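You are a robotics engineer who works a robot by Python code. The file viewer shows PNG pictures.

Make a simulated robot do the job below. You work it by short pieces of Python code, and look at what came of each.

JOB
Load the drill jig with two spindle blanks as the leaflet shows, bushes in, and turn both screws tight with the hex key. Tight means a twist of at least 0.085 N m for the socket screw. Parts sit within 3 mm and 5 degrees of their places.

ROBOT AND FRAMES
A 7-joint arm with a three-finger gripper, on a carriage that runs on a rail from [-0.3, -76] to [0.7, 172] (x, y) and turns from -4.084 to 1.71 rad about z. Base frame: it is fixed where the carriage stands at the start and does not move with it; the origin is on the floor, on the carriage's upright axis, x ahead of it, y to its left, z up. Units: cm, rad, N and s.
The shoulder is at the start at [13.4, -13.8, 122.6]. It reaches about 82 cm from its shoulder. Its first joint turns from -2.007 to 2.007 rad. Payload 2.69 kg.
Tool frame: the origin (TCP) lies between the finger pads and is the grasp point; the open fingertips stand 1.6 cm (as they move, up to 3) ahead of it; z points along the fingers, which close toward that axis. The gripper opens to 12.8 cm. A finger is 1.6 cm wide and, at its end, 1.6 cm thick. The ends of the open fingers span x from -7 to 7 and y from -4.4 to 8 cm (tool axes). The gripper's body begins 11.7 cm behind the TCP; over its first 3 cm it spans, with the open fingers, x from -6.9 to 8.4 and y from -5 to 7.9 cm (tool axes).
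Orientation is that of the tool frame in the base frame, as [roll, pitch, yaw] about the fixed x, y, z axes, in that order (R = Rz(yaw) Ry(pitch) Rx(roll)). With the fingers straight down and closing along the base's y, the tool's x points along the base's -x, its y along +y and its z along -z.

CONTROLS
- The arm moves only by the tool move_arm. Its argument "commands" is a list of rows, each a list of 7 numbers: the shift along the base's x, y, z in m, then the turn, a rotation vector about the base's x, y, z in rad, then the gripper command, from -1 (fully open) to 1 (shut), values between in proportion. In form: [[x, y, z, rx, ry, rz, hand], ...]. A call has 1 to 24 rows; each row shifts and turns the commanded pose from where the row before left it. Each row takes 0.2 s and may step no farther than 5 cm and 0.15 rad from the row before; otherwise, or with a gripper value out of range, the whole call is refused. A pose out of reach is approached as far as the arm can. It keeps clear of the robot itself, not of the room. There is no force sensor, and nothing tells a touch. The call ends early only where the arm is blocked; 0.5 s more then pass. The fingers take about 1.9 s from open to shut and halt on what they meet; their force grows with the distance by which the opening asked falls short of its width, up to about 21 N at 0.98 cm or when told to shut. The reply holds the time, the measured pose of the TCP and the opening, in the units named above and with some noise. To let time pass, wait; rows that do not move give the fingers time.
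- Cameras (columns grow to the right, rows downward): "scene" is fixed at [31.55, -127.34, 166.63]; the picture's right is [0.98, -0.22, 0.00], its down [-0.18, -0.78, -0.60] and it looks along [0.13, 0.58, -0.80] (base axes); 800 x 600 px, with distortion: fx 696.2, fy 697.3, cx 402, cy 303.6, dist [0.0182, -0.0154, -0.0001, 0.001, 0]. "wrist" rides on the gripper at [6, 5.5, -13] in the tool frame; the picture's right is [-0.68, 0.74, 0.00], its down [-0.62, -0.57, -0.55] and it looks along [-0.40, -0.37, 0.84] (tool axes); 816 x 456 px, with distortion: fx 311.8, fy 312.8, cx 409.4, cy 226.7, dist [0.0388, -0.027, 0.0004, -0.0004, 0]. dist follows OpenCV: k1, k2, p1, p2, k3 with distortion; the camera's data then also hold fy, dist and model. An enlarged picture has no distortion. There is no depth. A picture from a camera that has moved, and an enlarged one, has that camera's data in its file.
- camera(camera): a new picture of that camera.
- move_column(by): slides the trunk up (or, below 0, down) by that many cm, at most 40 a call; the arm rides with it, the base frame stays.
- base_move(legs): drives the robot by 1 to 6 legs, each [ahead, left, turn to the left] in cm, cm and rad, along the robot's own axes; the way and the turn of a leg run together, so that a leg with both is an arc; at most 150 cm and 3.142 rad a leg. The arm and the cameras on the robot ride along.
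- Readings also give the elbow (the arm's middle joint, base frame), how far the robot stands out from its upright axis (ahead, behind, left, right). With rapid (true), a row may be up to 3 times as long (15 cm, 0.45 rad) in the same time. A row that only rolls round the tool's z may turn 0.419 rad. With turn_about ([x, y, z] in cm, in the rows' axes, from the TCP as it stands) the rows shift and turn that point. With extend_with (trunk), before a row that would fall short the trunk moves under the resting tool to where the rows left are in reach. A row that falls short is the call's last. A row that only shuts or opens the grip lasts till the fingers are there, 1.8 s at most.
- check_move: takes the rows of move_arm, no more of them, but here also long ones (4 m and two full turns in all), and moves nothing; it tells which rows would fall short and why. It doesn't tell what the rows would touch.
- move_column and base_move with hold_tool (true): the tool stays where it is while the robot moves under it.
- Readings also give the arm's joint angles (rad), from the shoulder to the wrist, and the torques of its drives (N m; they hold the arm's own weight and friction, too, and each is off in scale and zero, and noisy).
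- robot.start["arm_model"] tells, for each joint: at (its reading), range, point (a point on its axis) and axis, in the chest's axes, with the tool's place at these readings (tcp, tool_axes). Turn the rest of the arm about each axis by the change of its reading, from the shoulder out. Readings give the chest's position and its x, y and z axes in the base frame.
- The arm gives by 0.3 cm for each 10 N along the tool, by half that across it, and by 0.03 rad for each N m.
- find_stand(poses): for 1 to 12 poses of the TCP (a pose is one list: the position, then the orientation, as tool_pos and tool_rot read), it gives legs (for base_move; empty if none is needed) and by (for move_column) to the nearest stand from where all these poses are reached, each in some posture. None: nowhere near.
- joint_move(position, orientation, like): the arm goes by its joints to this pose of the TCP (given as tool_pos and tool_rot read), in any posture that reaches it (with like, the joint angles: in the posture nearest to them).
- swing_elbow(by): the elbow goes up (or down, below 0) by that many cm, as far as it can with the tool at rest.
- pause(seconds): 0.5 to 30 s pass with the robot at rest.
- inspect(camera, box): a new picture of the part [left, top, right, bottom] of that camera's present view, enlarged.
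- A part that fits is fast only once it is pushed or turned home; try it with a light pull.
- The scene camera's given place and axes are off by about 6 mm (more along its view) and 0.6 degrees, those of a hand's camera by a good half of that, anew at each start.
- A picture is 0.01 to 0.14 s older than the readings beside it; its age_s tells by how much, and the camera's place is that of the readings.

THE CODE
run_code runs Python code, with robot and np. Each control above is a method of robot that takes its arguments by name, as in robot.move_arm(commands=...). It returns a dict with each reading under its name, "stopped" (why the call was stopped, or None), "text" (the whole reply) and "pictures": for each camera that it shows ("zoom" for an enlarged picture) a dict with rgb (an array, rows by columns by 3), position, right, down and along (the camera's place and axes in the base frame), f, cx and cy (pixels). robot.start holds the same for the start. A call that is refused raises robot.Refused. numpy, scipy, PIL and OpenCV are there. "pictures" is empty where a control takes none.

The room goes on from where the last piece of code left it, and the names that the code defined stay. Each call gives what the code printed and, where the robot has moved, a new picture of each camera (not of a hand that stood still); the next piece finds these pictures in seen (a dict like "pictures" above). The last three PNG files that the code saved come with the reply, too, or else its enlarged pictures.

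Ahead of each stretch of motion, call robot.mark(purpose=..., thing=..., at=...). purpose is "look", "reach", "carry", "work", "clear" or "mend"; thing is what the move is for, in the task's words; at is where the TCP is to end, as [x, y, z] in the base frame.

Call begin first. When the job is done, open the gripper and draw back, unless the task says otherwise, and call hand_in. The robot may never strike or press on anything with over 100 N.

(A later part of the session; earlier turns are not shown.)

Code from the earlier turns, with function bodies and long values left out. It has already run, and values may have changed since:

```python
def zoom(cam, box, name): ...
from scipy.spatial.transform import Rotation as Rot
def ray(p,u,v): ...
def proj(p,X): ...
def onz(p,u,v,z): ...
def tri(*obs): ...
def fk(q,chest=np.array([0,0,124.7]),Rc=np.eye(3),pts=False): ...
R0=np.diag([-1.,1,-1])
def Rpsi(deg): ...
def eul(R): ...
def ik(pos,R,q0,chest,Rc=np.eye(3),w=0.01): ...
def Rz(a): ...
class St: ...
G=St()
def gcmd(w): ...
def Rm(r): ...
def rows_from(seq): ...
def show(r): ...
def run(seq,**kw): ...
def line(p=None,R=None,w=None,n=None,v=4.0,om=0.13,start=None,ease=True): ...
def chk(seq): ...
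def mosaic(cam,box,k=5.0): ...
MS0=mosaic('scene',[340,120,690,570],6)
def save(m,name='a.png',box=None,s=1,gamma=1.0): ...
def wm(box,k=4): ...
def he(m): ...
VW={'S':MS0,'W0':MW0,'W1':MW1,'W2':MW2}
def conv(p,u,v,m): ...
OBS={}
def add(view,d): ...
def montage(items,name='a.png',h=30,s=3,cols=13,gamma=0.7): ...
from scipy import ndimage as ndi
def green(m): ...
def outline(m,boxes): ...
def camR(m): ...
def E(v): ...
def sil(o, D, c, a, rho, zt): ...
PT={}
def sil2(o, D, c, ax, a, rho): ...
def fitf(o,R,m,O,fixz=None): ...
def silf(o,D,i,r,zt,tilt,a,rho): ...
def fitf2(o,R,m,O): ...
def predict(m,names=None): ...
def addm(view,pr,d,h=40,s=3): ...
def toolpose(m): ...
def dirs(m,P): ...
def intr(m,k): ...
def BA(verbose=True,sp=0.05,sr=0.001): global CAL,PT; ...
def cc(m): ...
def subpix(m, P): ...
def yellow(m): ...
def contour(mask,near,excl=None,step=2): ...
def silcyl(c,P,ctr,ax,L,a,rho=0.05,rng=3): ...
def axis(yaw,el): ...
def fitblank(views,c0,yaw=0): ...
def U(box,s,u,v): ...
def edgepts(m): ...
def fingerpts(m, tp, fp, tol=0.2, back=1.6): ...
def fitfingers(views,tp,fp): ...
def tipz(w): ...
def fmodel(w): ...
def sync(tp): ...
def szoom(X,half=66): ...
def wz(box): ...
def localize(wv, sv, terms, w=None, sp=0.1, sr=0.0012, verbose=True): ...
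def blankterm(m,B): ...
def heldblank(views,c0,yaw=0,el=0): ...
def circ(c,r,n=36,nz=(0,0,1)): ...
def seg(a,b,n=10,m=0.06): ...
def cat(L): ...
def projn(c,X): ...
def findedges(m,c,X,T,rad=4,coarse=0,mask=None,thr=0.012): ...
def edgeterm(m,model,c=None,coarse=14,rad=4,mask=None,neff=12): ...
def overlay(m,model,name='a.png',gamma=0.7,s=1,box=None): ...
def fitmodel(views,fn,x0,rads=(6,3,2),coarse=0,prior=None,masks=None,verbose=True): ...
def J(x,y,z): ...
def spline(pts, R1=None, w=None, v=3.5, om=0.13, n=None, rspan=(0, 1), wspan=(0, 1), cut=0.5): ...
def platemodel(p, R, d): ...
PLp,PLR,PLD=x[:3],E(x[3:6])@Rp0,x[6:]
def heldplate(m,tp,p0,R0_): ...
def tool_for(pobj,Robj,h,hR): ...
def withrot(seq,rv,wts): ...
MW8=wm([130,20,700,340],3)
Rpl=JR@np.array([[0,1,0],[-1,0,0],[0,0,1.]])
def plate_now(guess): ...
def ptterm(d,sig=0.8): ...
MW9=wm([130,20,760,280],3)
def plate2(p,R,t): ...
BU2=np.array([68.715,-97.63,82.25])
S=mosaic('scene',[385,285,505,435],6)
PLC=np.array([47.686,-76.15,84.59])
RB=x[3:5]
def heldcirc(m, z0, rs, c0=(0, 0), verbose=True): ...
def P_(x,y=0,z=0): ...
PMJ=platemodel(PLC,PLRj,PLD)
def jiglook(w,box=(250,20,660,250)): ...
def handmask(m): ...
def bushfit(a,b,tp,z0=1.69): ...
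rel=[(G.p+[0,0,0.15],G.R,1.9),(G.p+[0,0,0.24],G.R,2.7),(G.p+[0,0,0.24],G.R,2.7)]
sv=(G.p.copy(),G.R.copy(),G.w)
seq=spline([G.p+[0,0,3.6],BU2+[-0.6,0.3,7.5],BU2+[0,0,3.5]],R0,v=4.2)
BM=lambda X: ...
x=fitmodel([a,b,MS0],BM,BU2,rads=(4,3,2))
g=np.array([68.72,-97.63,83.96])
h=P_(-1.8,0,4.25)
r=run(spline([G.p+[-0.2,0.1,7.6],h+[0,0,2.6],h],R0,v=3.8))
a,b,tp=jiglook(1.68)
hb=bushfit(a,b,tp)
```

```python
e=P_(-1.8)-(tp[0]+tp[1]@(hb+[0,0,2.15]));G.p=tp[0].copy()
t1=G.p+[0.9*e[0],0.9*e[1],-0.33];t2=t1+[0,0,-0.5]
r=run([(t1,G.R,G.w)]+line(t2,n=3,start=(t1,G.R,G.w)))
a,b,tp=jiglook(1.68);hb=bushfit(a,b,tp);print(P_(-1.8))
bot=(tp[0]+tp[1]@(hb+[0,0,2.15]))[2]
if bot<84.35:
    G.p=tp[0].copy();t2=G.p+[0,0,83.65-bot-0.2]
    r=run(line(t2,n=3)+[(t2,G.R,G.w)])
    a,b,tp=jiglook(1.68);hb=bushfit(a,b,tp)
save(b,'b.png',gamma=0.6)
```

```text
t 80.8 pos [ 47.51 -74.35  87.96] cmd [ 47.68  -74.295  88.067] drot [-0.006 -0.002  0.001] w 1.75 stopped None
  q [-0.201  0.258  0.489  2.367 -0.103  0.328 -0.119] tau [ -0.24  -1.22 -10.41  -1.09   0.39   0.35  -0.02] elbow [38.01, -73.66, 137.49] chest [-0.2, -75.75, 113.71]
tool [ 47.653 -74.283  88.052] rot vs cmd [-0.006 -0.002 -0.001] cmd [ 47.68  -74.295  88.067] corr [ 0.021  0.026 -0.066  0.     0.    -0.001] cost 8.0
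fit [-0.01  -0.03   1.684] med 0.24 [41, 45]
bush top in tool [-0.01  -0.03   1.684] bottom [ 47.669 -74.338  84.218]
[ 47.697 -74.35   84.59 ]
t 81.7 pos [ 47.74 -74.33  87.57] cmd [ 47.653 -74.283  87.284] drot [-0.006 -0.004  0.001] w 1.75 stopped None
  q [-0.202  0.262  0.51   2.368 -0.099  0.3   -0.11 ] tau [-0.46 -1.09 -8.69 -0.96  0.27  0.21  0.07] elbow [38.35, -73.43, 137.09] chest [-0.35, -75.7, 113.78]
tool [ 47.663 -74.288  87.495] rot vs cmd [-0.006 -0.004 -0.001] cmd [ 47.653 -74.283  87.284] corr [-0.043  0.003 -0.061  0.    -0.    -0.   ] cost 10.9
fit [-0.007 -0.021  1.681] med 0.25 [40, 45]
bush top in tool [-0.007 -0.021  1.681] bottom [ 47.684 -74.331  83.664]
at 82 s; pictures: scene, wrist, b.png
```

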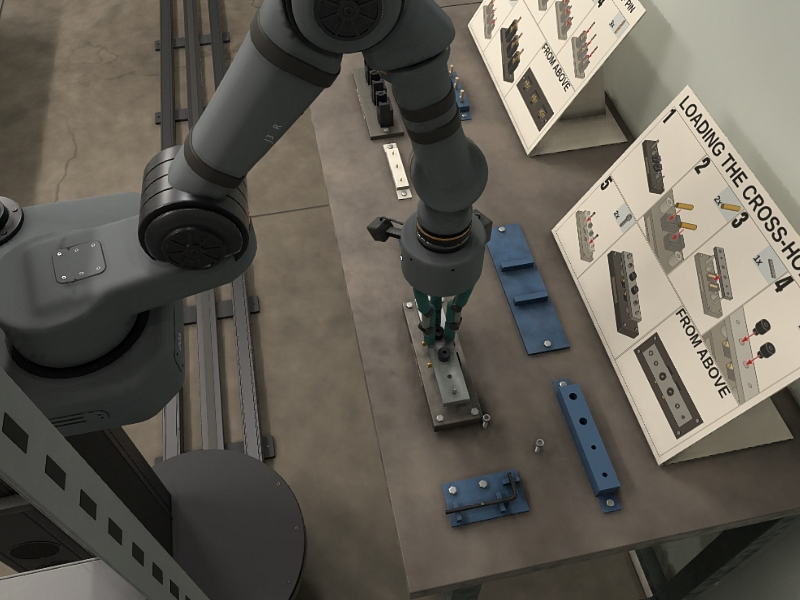

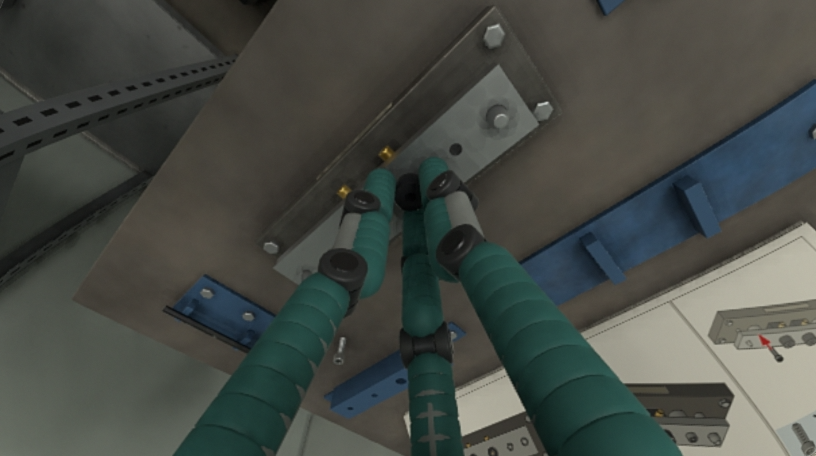

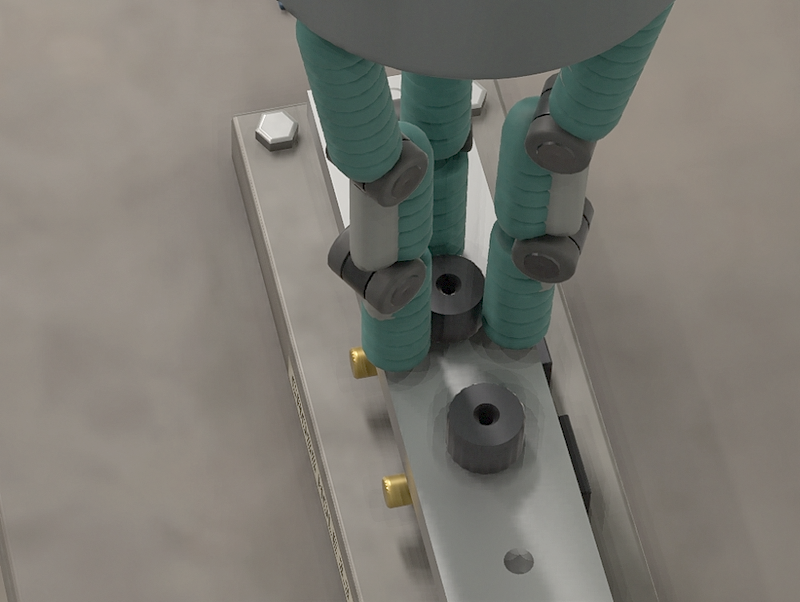

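```python
robot.mark(purpose='clear',thing='bush',at=[47.65,-74.3,90.5])
run([(G.p+[0,0,0.15],G.R,1.9),(G.p+[0,0,0.21],G.R,2.5),(G.p+[0,0,0.21],G.R,2.5)])
sync(tp)
SC1=PT['s1'].copy();SC2=PT['s2'].copy();Rs=Rpsi(100)
robot.mark(purpose='reach',thing='socket screw',at=[float(SC1[0]),float(SC1[1]),84.7])
seq=spline([G.p+[0,0,3.6],SC1*[1,1,0]+[0,0,90.8],SC1+[0,0,3.3]],w=2.0,n=16,wspan=(0.25,0.7))
seq=withrot(seq,Rot.from_matrix(Rs@G.R.T).as_rotvec(),np.r_[0,0,0.5,np.ones(11),0.7,0.2]);print(np.array([s[0] for s in seq]))
r=run(seq)
a=wm([250,60,600,260],4);b=szoom(SC1+[0,0,1])
save(a,'a.png',gamma=0.7);save(b,'b.png',gamma=0.7);print({k:proj(cc(a),PT[k]) for k in ['s1','boltD','boltC','smallpin','s2']})
```

```text
t 82.5 pos [ 47.72 -74.32  87.57] cmd [ 47.653 -74.283  87.494] drot [-0.006 -0.004  0.001] w 2.47 stopped None
  q [-0.202  0.262  0.508  2.37  -0.099  0.3   -0.112] tau [ -0.17  -1.07 -10.82  -0.88   0.26   0.31   0.05] elbow [38.01, -73.51, 137.26] chest [-0.3, -75.7, 113.76]
max step 0.14082485366779954
[[ 47.663 -74.288  88.362]
 [ 47.68  -74.348  89.279]
 [ 47.78  -74.711  90.218]
 [ 48.025 -75.595  90.884]
 [ 48.368 -76.829  91.037]
 [ 48.75  -78.204  91.005]
 [ 49.158 -79.677  90.972]
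 [ 49.582 -81.202  90.937]
 [ 50.005 -82.727  90.902]
 [ 50.414 -84.199  90.858]
 [ 50.786 -85.539  90.569]
 [ 51.064 -86.541  89.816]
 [ 51.201 -87.037  88.792]
 [ 51.245 -87.195  87.787]
 [ 51.25  -87.211  86.866]
 [ 51.25  -87.211  85.999]]
t 86.1 pos [ 51.25 -87.05  86.04] cmd [ 51.25  -87.211  85.999] drot [-0.     0.007  0.003] w 2.03 stopped None
  q [ 0.337 -0.136  0.641  2.14  -0.113  0.422 -2.051] tau [ -0.49  -1.04 -12.67  -1.25   0.37   0.15   0.07] elbow [40.37, -84.73, 134.71] chest [-0.28, -75.7, 113.74]
{'s1': array([656.046, 475.524]), 'boltD': array([775.339, 496.03 ]), 'boltC': array([1083.37 ,  323.698]), 'smallpin': array([1042.903,  640.967]), 's2': array([108.363, 406.04 ])}
at 86 s; pictures: scene, wrist, a.png, b.png
```

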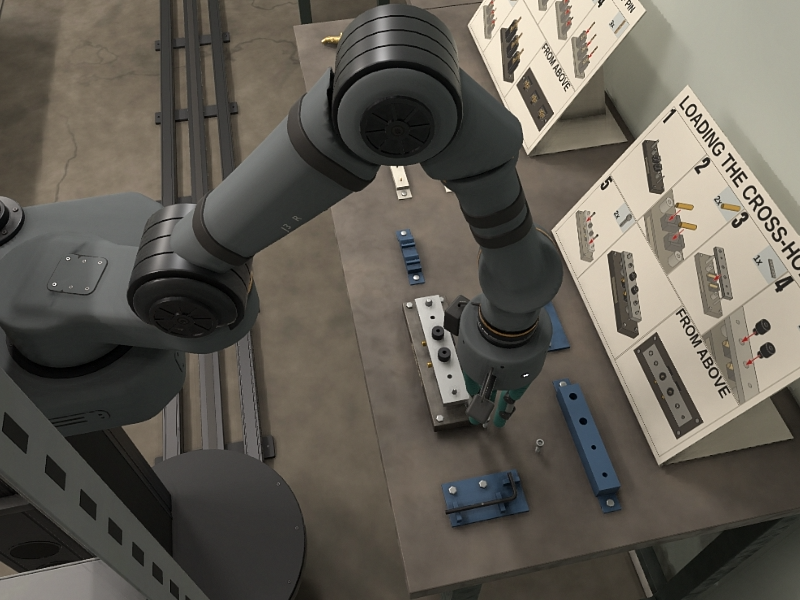

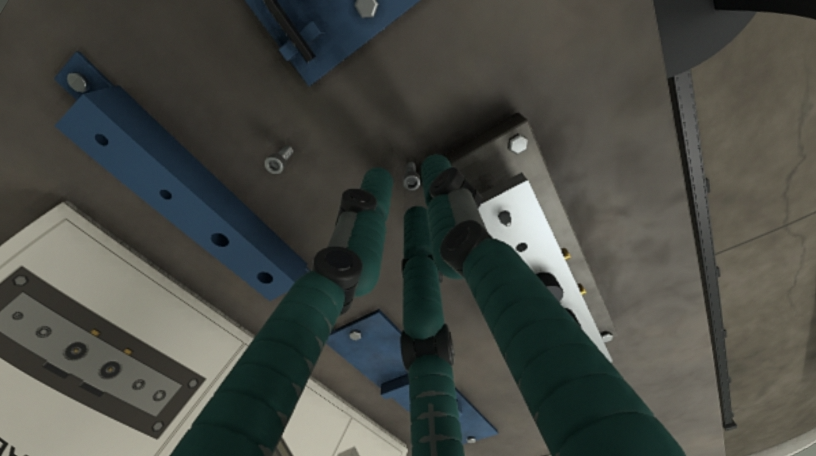

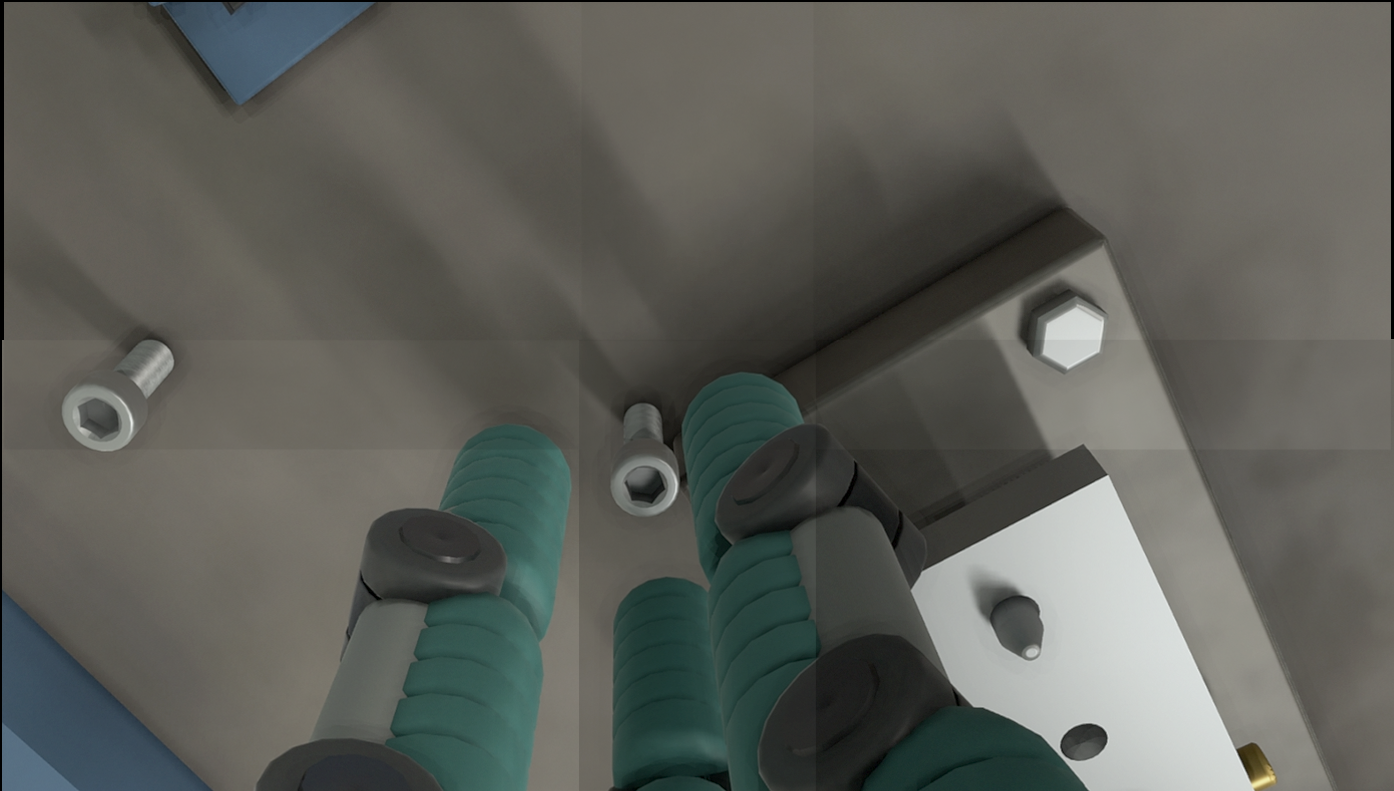

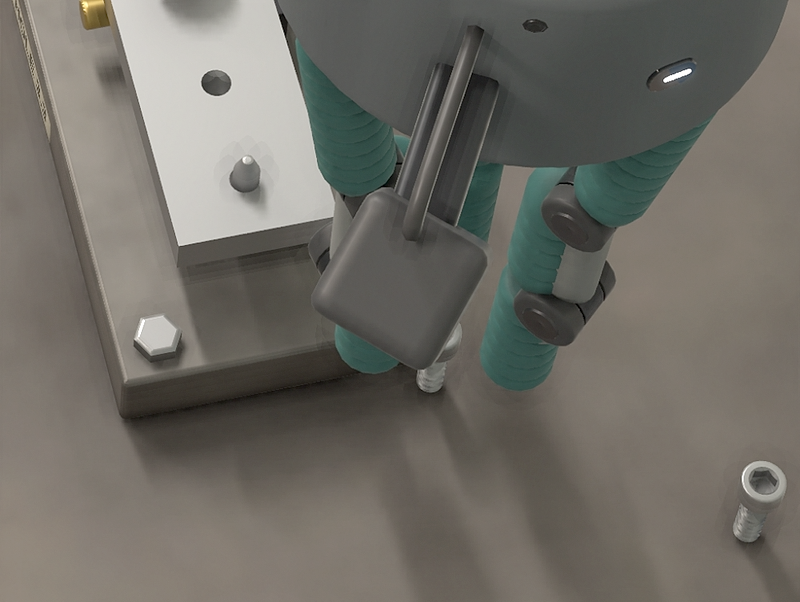

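```python
MW11=a;S11=b;VW['W11']=a;add('W11',dict(s1=(644,484),s2=(98,416),boltC=(1069,335),smallpin=(1030.5,652),pc4=(1108,475),ph5=(1083.5,741.5)))
VW['S11']=b;add('S11',dict(pc4=(176,247),ph5=(216,82.5)))
montage([(VW[v],uv,v+k) for (v,k),uv in OBS.items() if v in('W11','S11','W10')],'a.png',h=50,s=2,cols=6)
O11=fingerpts(S11,localize(MW11,S11,[ptterm({k[1]:v for k,v in OBS.items() if k[0]=='W11' and k[1] in PT})]),fmodel(2.0),0.1)
CAL0=dict(CAL);PT0=dict(PT)
BA(False,sp=0.07);BA(sp=0.07)
for k in ['bigpin','smallpin','post1','post2','s1','s2','bush1','kb1','kb2','pc4','ph5']: print(k,PT[k],PT[k]-PT0.get(k,PT[k]))
print(P_(5.0),P_(8.8,-1.8),MW11['tfit'][0])
```

```text
tool [ 51.304 -87.254  86.155] rot vs cmd [-0.002  0.003  0.005] cmd [ 51.25  -87.211  85.999] corr [-0.217 -0.028 -0.029 -0.    -0.     0.   ] cost 5.5
cost 81.4 rms px 0.55 sil 0.33 scene [ 0.029  0.686  0.089 -0.007  0.005  0.009] he [  5.703   5.094 -12.829] [-0.003 -0.003  0.005] finger [0.785 0.258] [ 2.257  2.768 -0.022] K % [ 0.278 -0.051  0.093  0.25   0.137  0.199 -0.071  0.213]
[[ 0.045  0.066  0.034 -0.001  0.    -0.001]
 [ 0.005 -0.142  0.015 -0.     0.     0.001]
 [ 0.054 -0.107 -0.043 -0.     0.    -0.001]
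 [ 0.059  0.009  0.012  0.    -0.    -0.   ]
 [-0.207  0.002 -0.006  0.     0.     0.   ]]
big []
bigpin [ 47.741 -68.662  85.525] [0.    0.02  0.017]
smallpin [ 47.664 -83.638  85.524] [-0.002  0.055  0.017]
post1 [ 47.735 -71.167  83.609] [0.003 0.023 0.015]
post2 [ 47.688 -81.15   83.61 ] [0.008 0.031 0.015]
s1 [ 51.252 -87.187  82.71 ] [0.002 0.024 0.011]
s2 [ 57.037 -92.132  82.711] [0.006 0.033 0.012]
bush1 [  55.866 -103.743   82.268] [0.01  0.043 0.019]
kb1 [ 44.601 -95.265  80.854] [0.018 0.04  0.011]
kb2 [ 48.597 -95.29   80.854] [0.018 0.031 0.011]
pc4 [ 45.812 -84.86   84.532] [0. 0. 0.]
ph5 [ 47.645 -81.157  84.673] [0. 0. 0.]
[ 47.656 -81.15   84.59 ] [ 45.833 -84.939  84.59 ] [ 51.313 -87.225  86.178]
at 86 s; pictures: a.png
```

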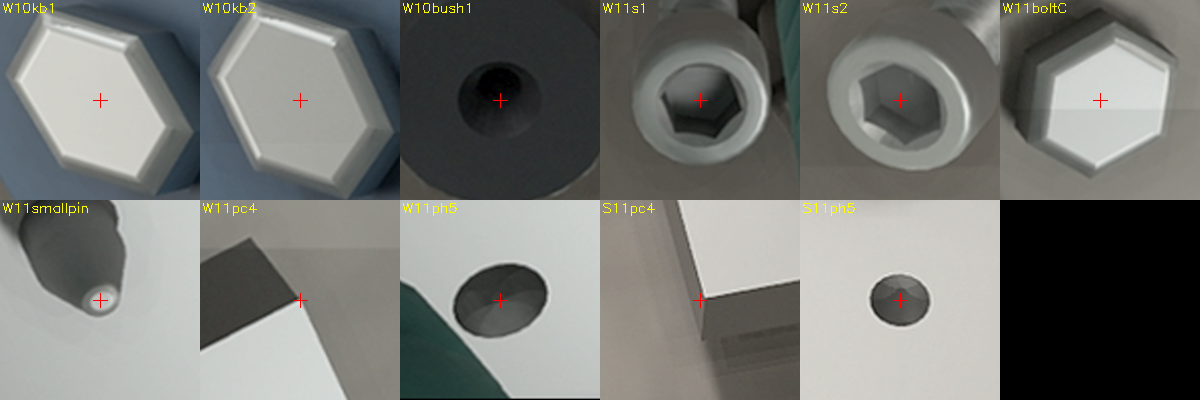

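```python
x=fitmodel([S,MW11,S11],lambda x:platemodel(x[:3],E([0,0,x[3]])@Rpl,PLD),np.r_[PLC+[0,0.03,0.015],0],rads=(4,3,2),masks=[None,handmask(MW11),None])
PLC=x[:3].copy();PLC[2]=PT['post1'][2]+1.0;PLRj=E([0,0,x[3]])@Rpl;PMJ=platemodel(PLC,PLRj,PLD);print(P_(5),P_(-5),PT['post2'],PT['post1'])
def hexm(c,R,ang,af,n=5):
    r_=af/np.sqrt(3);V=[c+R@np.array([r_*np.cos(ang+k*np.pi/3),r_*np.sin(ang+k*np.pi/3),0]) for k in range(7)];return cat([seg(V[k],V[k+1],n,0.2) for k in range(6)])
def hexscan(m,c,R=np.eye(3),af=0.53):
    cm=cc(m);findedges(m,cm,*circ(c,0.3));g=m['_g'];best=[]
    for ang in np.radians(np.arange(0,60,1.5)):
        X,T=hexm(c,R,ang,af);P=projn(cm,X);Q=projn(cm,X+0.01*T)-P;Q/=np.linalg.norm(Q,axis=1)[:,None];N=np.c_[-Q[:,1],Q[:,0]]
        sam=lambda P:ndi.map_coordinates(g,[P[:,1],P[:,0]],order=1);best.append((np.abs(sam(P+1.2*N)-sam(P-1.2*N)).mean(),ang))
    return max(best)[1]
for k in ['s1','s2']:
    vs=[MW11,MS0]+([MW8,MW9] if k=='s1' else [S11]);ang=hexscan(MW11,PT[k])
    x=fitmodel(vs,lambda x:hexm(x[:3],np.eye(3),x[3],x[4]),np.r_[PT[k],ang,0.53],rads=(3,2,2));print(k,np.degrees(x[3]))
    if k=='s1': SC1=x[:3].copy();X1=x
    else: SC2=x[:3].copy()
uv=proj(cc(MW11),SC1).astype(int);overlay(MW11,cat([hexm(X1[:3],np.eye(3),X1[3],X1[4]),circ(SC1-[0,0,0.05],0.5),circ(SC1-[0,0,0.6],0.5),circ(SC1-[0,0,2.6],0.25)]),'a.png',s=6,box=(uv[0]-60,uv[1]-100,uv[0]+60,uv[1]+50))
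tp=MW11['tfit'];sync(tp);g=SC1*[1,1,0]+[0,0,84.80]
r=run(line(g,R=Rs,n=3)+[(g,Rs,2.0)])
a=wm([250,60,600,260],4)
def screwterm(m,c,ang): return edgeterm(m,hexm(c,np.eye(3),ang,X1[4]),rad=3)
tp=localize(a,None,[screwterm(a,SC1,X1[3]),edgeterm(a,PMJ,mask=handmask(a))],sp=0.2);print('screw in tool',tp[1].T@(SC1-tp[0]))
overlay(a,cat([hexm(SC1,np.eye(3),X1[3],X1[4]),PMJ]),'b.png')
```

```text
fit [ 47.678 -76.154  84.674  -0.001] med 0.24 [296, 83, 95]
[ 47.65  -81.154  84.609] [ 47.707 -71.154  84.609] [ 47.688 -81.15   83.61 ] [ 47.735 -71.167  83.609]
fit [ 51.257 -87.179  82.644   0.269   0.54 ] med 0.36 [30, 30, 30, 30]
s1 15.385659728783109
fit [ 57.044 -92.13   82.682   0.905   0.531] med 0.51 [30, 30, 30]
s2 51.86211247630198
t 87.2 pos [ 51.07 -87.05  84.67] cmd [ 51.257 -87.179  84.8  ] drot [-0.002 -0.004  0.002] w 2.03 stopped None
  q [ 0.335 -0.136  0.679  2.161 -0.094  0.346 -2.026] tau [  0.13  -1.17 -12.99  -1.55   0.38   0.13   0.04] elbow [40.95, -85.13, 134.07] chest [-0.31, -75.69, 113.74]
tool [ 51.079 -87.146  84.688] rot vs cmd [-0.003 -0.005  0.003] cmd [ 51.257 -87.179  84.8  ] corr [-0.103 -0.091 -0.001 -0.    -0.001  0.001] cost 11.0
screw in tool [ 0.056 -0.161  2.045]
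at 87 s; pictures: scene, wrist, a.png, b.png
```

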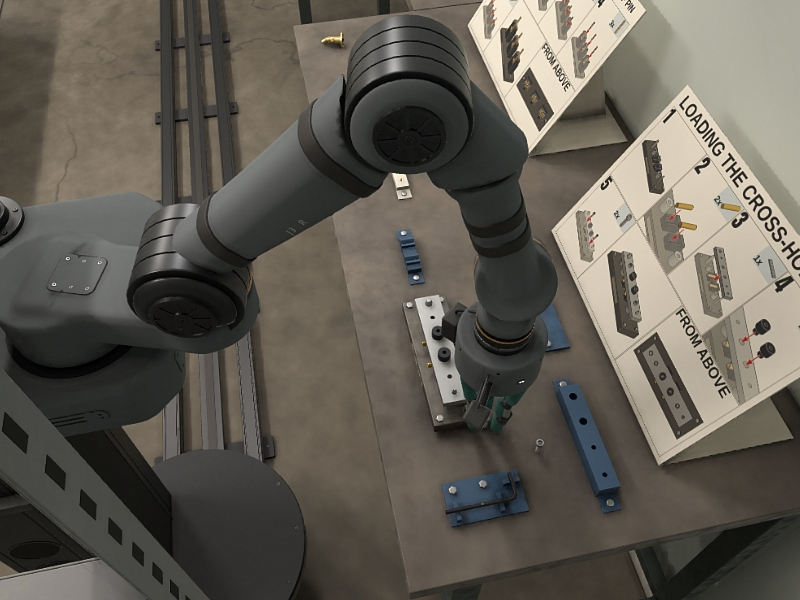

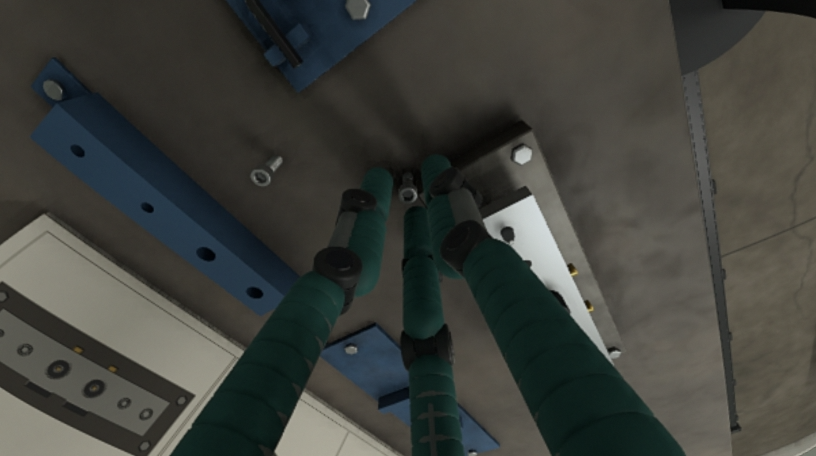

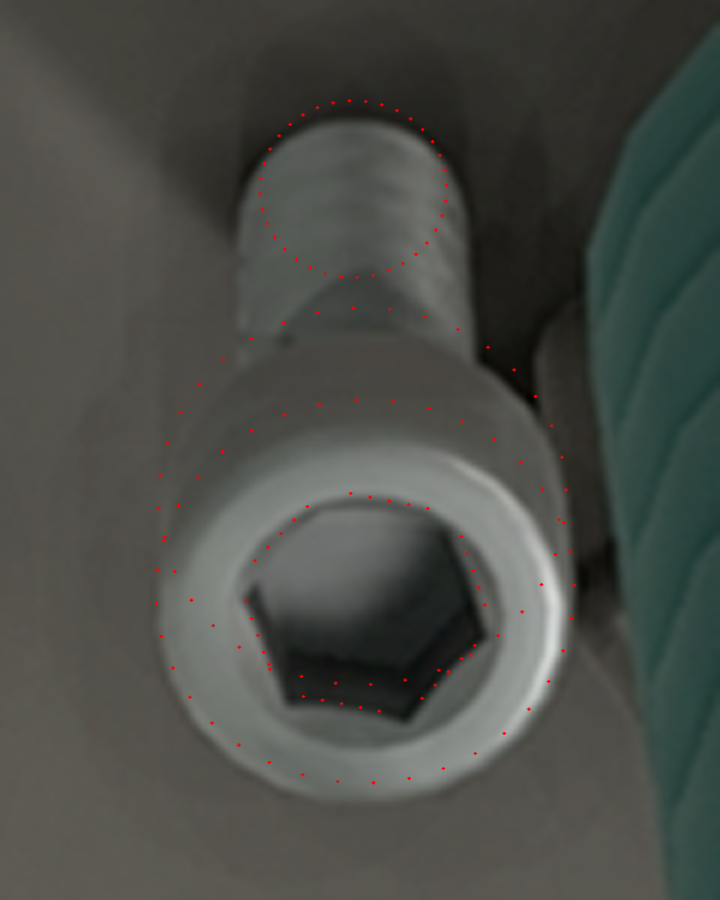

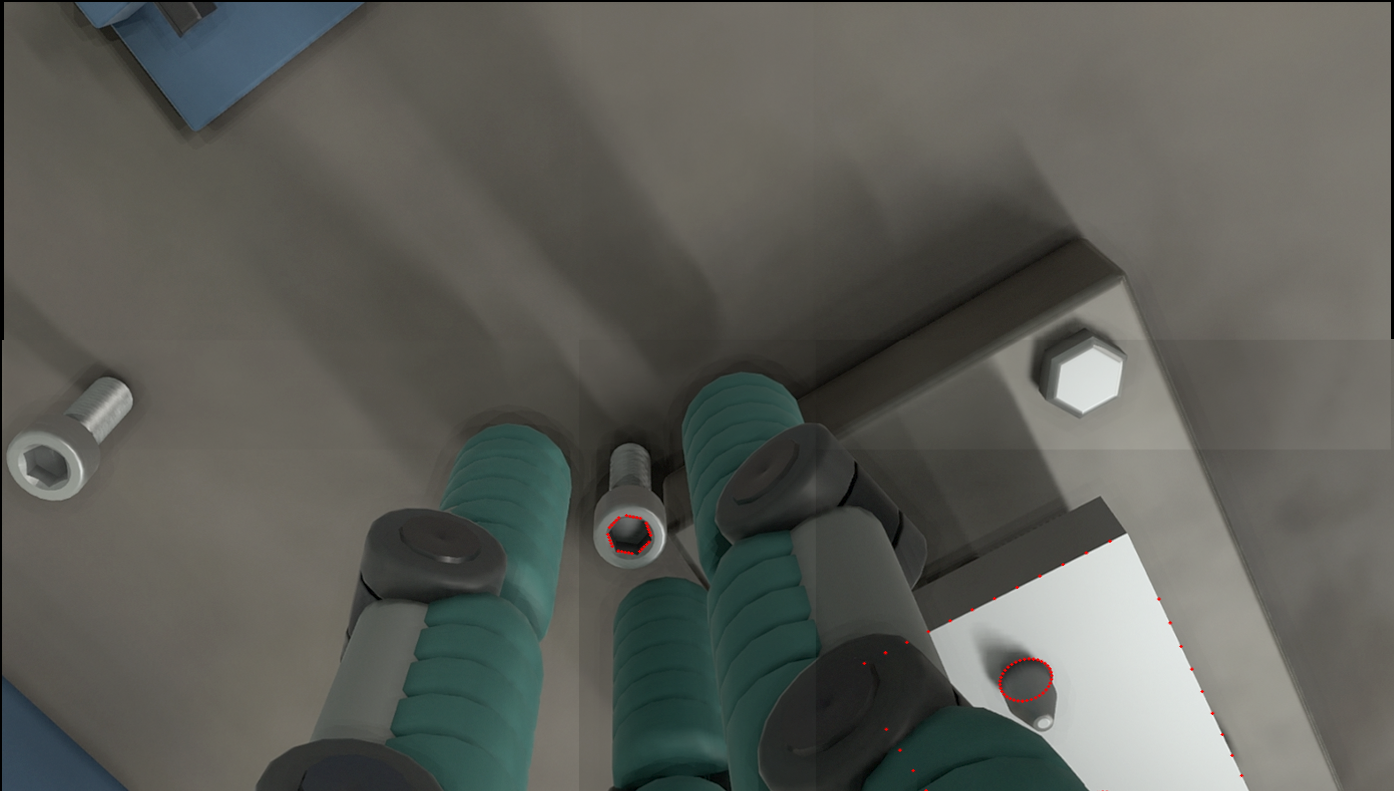

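```python
G.p=tp[0].copy();G.R=E([-0.002,-0.003,0])@G.R;g=np.array([SC1[0]-0.02,SC1[1],84.72])
r=run([(g,Rs,2.0),(g,Rs,2.0),(g,Rs,1.5),(g,Rs,1.1),(g,Rs,0.45),(g,Rs,0.45)])
a=wm([250,60,600,260],4)
tp=localize(a,None,[edgeterm(a,PMJ,mask=handmask(a))],sp=0.2)
z=wz([345,140,481,216]);fitfingers([z],toolpose(z),fmodel(1.0))
def drawtool(m,L,name,s=1,gamma=0.6):
    p,R=m.get('tfit') or toolpose(m);X,T=cat(L);overlay(m,(p+X@R.T,T@R.T),name,gamma=gamma,s=s)
drawtool(z,[circ((0,0,2.05),0.5),circ((0,0,2.0+2.55),0.28)],'a.png',s=1.5)
```

```text
t 89.2 pos [ 51.26 -87.11  84.63] cmd [ 51.237 -87.179  84.72 ] drot [-0.     0.007  0.001] w 1.0 stopped None
  q [ 0.335 -0.136  0.688  2.136 -0.101  0.375 -2.035] tau [ -0.48  -1.01 -12.65  -1.43   0.34   0.24   0.  ] elbow [40.99, -85.11, 133.63] chest [-0.31, -75.69, 113.74]
tool [ 51.332 -87.159  84.658] rot vs cmd [-0.002  0.004  0.002] cmd [ 51.237 -87.179  84.72 ] corr [-0.163 -0.114 -0.113 -0.    -0.     0.   ] cost 17.0
fingers r,ztip,lean [ 1.256  2.572 -0.016] rms 0.01 256
at 89 s; pictures: scene, wrist, a.png
```

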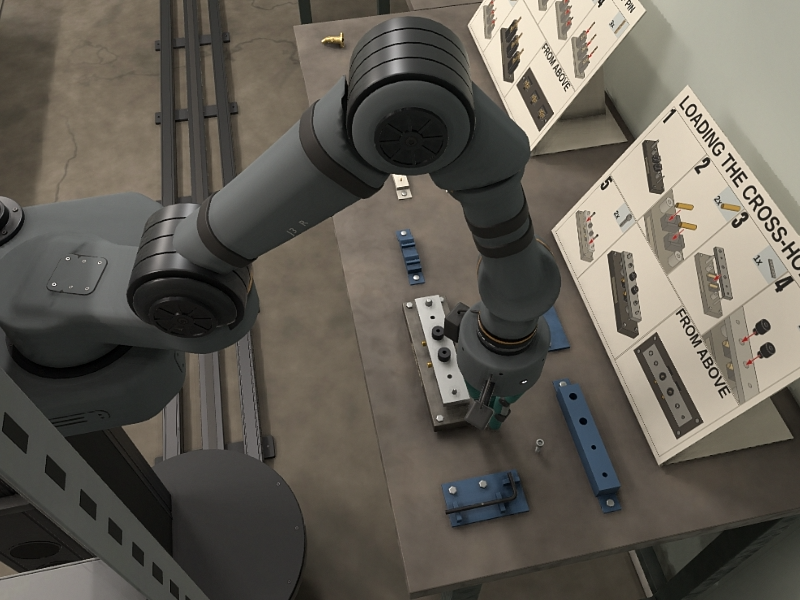

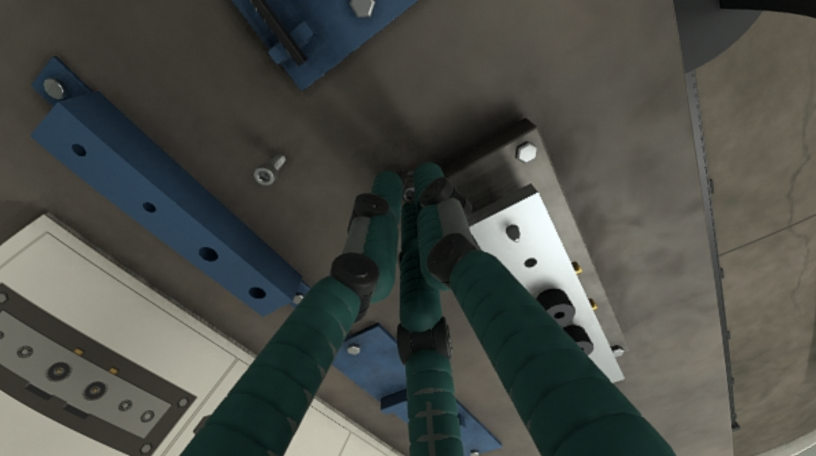

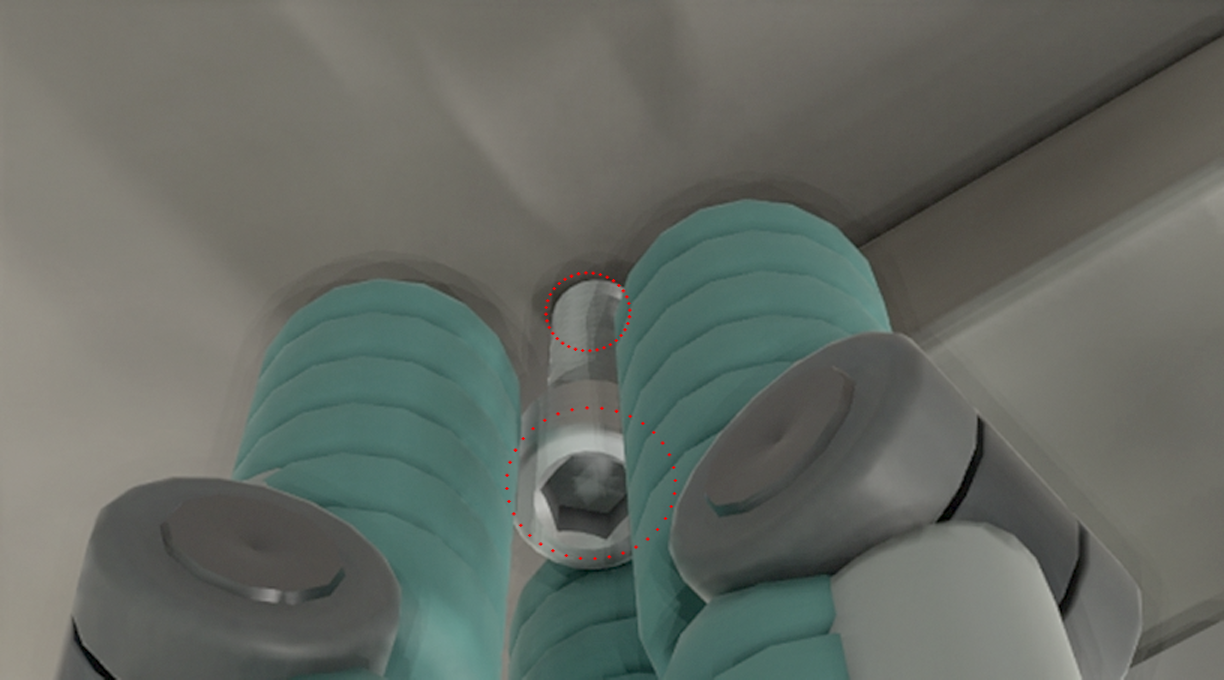

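```python
robot.mark(purpose='carry',thing='socket screw',at=[47.66,-81.15,87.6])
G.p=np.array([51.25,-87.17,84.66]);Rs2=Rpsi(150);h=np.array([47.66,-81.15,89.5])
seq=spline([G.p+[0,0,6.9],h+[0,0,2.0],h+[0,0,0.5]],n=10)
seq=withrot(seq,Rot.from_matrix(Rs2@G.R.T).as_rotvec(),np.r_[0,0.5,np.ones(6),0.6,0]);seq+=line(h,start=seq[-1],n=2);print(np.array([s[0] for s in seq]))
r=run(seq)
a=wm([250,40,600,260],4);b=szoom(G.p-[0,0,3])
tp=localize(a,b,[edgeterm(a,PMJ,mask=handmask(a))],sp=0.2,w=0.93);print('tip',tp[0]+tp[1]@[0,0,4.53])
overlay(a,PMJ,'a.png');save(b,'b.png',gamma=0.7)
```

```text
max step 0.12291051070382608
[[ 51.25  -87.17   85.644]
 [ 51.25  -87.17   86.774]
 [ 51.248 -87.166  88.142]
 [ 51.113 -86.941  89.717]
 [ 50.554 -86.002  91.044]
 [ 49.698 -84.568  91.511]
 [ 48.877 -83.19   91.52 ]
 [ 48.176 -82.015  91.507]
 [ 47.707 -81.228  90.973]
 [ 47.66  -81.15   90.   ]
 [ 47.66  -81.15   89.75 ]
 [ 47.66  -81.15   89.5  ]]
t 92.0 pos [ 47.78 -81.13  89.57] cmd [ 47.66 -81.15  89.5 ] drot [0.    0.003 0.001] w 0.98 stopped None
  q [ 0.332 -0.319  0.447  2.323 -0.108  0.435 -2.742] tau [ -0.2   -0.76 -11.05  -1.86   0.35   0.25   0.09] elbow [36.3, -80.98, 138.02] chest [-0.17, -75.67, 113.69]
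tool [ 47.773 -81.172  89.546] rot vs cmd [-0.     0.003 -0.   ] cmd [ 47.66 -81.15  89.5 ] corr [-0.122 -0.162 -0.025 -0.001 -0.001  0.001] cost 33.0
tip [ 47.759 -81.174  85.017]
at 92 s; pictures: scene, wrist, a.png, b.png
```

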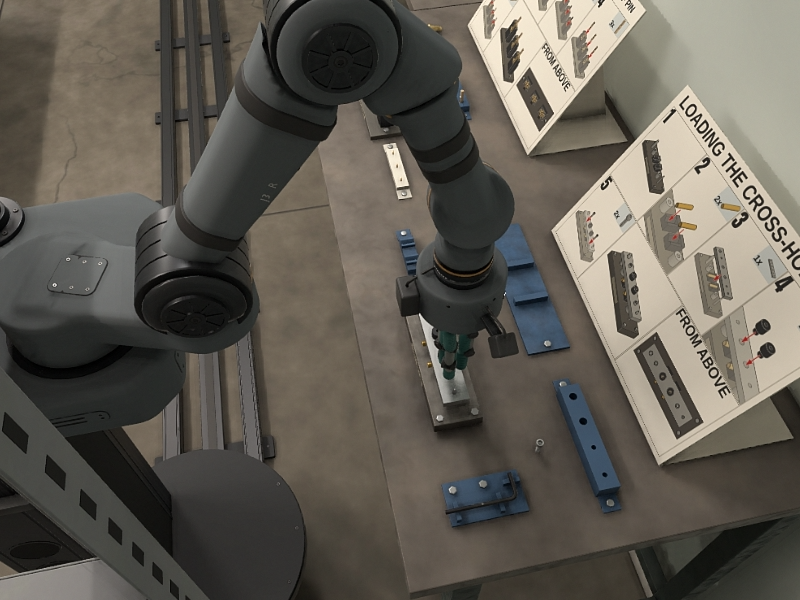

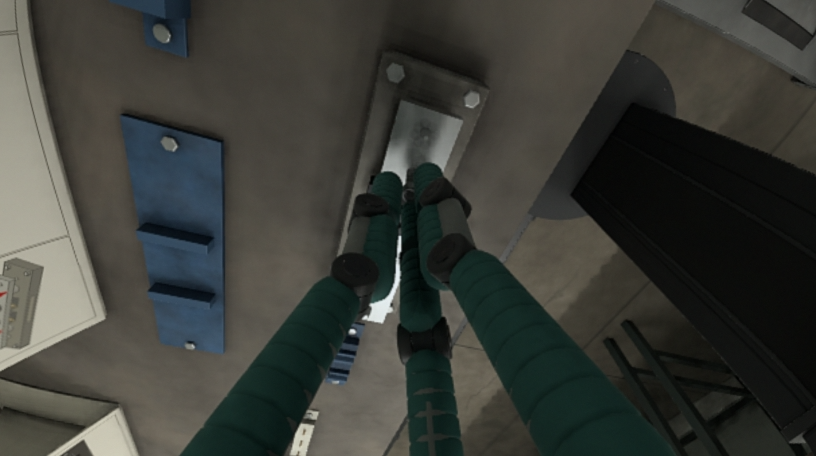

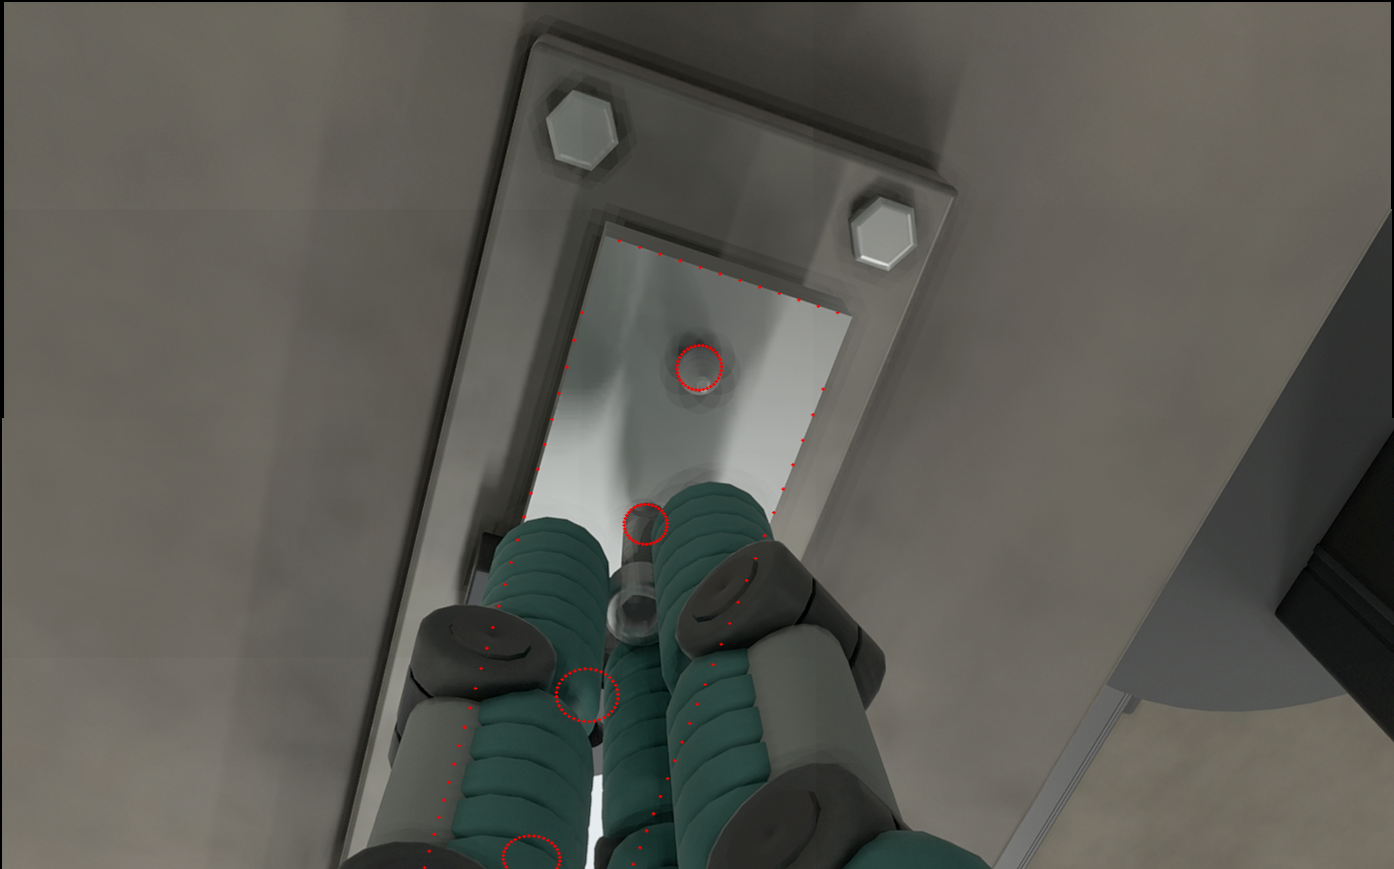

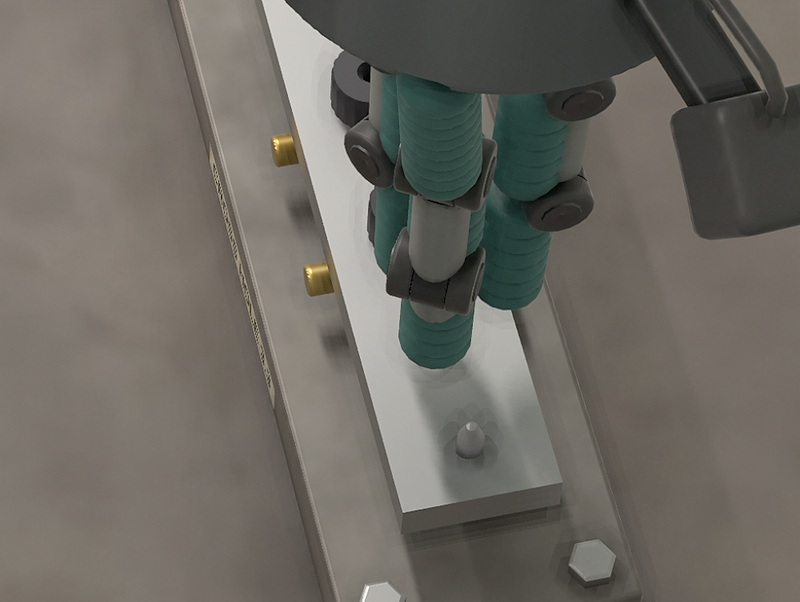

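```python
ACC={'p':np.zeros(3),'R':np.eye(3)};TR=[]
_run=run
def run(seq,**kw):
    ACC['p']=ACC['p']+seq[-1][0]-G.p;ACC['R']=seq[-1][1]@G.R.T@ACC['R']
    r=_run(seq,**kw);p,R=fk(np.array(r['joint angles']),np.array([-0.25,-75.7,113.72]))
    TR.append((ACC['p'].copy(),ACC['R'].copy(),p,R,np.array(r['joint angles'])));return r
r_=G.last;p,R=fk(np.array(r_['joint angles']),np.array([-0.25,-75.7,113.72]));TR.append((np.zeros(3),np.eye(3),p,R,np.array(r_['joint angles'])))
pts=dict(boltD=(582,130),boltC=(883,233),smallpin=(703,382))
print({k:(proj(cc(a),PT[k])-v).round(1) for k,v in pts.items()})
tp=localize(a,b,[edgeterm(a,PMJ,mask=handmask(a)),ptterm(pts)],sp=0.2,w=0.93);print('tip',tp[0]+tp[1]@[0,0,4.53])
G.p=tp[0].copy();t1=G.p+[-0.06,0.01,-0.12];t2=t1+[0,0,-0.18]
r=run([(t1,G.R,G.w),(t2,G.R,G.w),(t2,G.R,G.w)])
a=wm([250,40,600,260],4);b=szoom(G.p-[0,0,3])
tp=localize(a,b,[edgeterm(a,PMJ,mask=handmask(a))],sp=0.2,w=0.93);print('tip',tp[0]+tp[1]@[0,0,4.53])
uv=proj(cc(a),P_(5)).astype(int);bb=(uv[0]-70,uv[1]-60,uv[0]+70,uv[1]+140)
overlay(a,cat([circ(P_(5),0.328),circ(tp[0]+tp[1]@[0,0,4.45],0.3),circ(tp[0]+tp[1]@[0,0,1.98],0.5)]),'a.png',s=5,box=bb,gamma=0.6)
```

```text
{'boltD': array([-1.9,  1.4]), 'boltC': array([-0.1,  2.7]), 'smallpin': array([-3.3,  6.1])}
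tool [ 47.779 -81.161  89.563] rot vs cmd [ 0.     0.003 -0.001] cmd [ 47.66 -81.15  89.5 ] corr [-0.115 -0.15  -0.009 -0.    -0.001  0.001] cost 31.4
tip [ 47.766 -81.16   85.033]
t 92.6 pos [ 47.59 -81.15  89.18] cmd [ 47.719 -81.151  89.263] drot [0.001 0.005 0.001] w 0.98 stopped None
  q [ 0.333 -0.319  0.456  2.328 -0.103  0.419 -2.738] tau [ -0.14  -1.08 -10.81  -1.55   0.36   0.14   0.04] elbow [36.13, -81.06, 137.83] chest [-0.17, -75.67, 113.69]
tool [ 47.682 -81.226  89.206] rot vs cmd [ 0.002  0.005 -0.001] cmd [ 47.719 -81.151  89.263] corr [-0.018 -0.226  0.021 -0.001 -0.    -0.   ] cost 28.8
tip [ 47.66  -81.218  84.676]
at 93 s; pictures: scene, wrist, a.png
```

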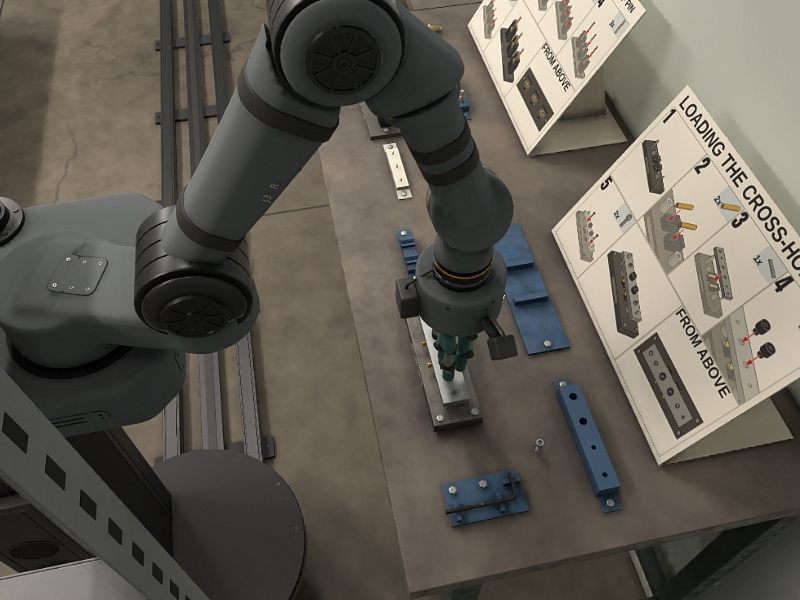

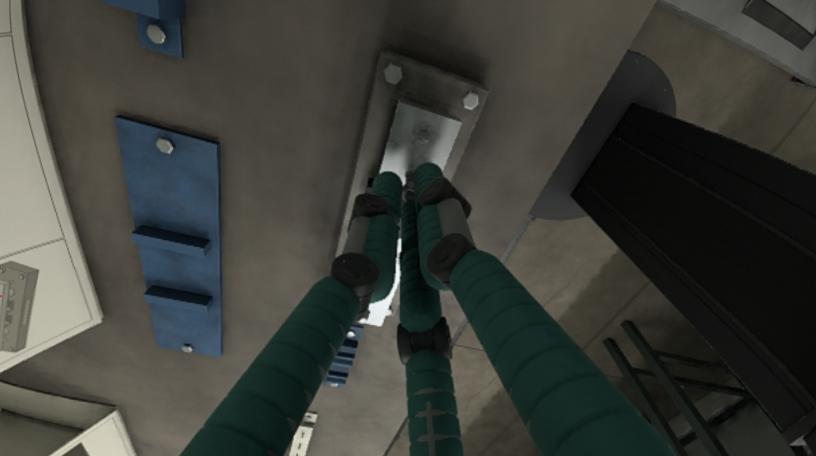

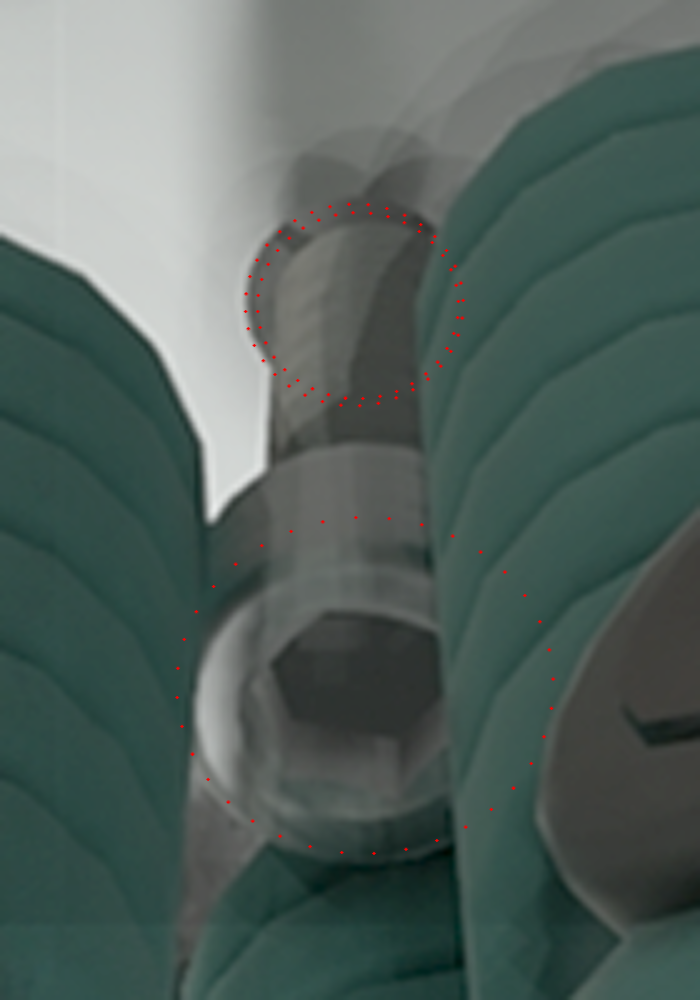

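```python
G.p=tp[0].copy();t1=G.p+[0.02,0.035,-0.1];t2=t1+[0,0,-0.6]
r=run([(t1,G.R,G.w)]+line(t2,n=3,start=(t1,G.R,G.w)))
def look(w=0.93,box=(250,40,600,260),k=4,tip=4.53):
    a=wm(list(box),k);b=szoom(G.p-[0,0,3]);tp=localize(a,b,[edgeterm(a,PMJ,mask=handmask(a))],sp=0.2,w=w);print('tip',tp[0]+tp[1]@[0,0,tip]);return a,b,tp
a,b,tp=look()
def headpic(a,tp,name='a.png',zt=1.98):
    uv=proj(cc(a),tp[0]+tp[1]@[0,0,2.5]).astype(int);bb=(uv[0]-80,uv[1]-110,uv[0]+80,uv[1]+70)
    overlay(a,cat([circ(tp[0]+tp[1]@[0,0,zt],0.5,n=16)]),name,s=4,box=bb,gamma=0.6)
headpic(a,tp)
```

```text
t 93.7 pos [ 47.72 -81.13  88.49] cmd [ 47.702 -81.191  88.506] drot [ 0.001  0.005 -0.001] w 0.98 stopped None
  q [ 0.332 -0.321  0.48   2.332 -0.094  0.386 -2.728] tau [ -0.89  -0.98 -10.93  -1.67   0.37   0.15   0.02] elbow [37.05, -81.07, 137.44] chest [-0.18, -75.67, 113.69]
tool [ 47.695 -81.177  88.549] rot vs cmd [ 0.002  0.003 -0.   ] cmd [ 47.702 -81.191  88.506] corr [-0.075 -0.144 -0.14  -0.    -0.     0.   ] cost 27.1
tip [ 47.68  -81.166  84.02 ]
at 94 s; pictures: scene, wrist, a.png
```

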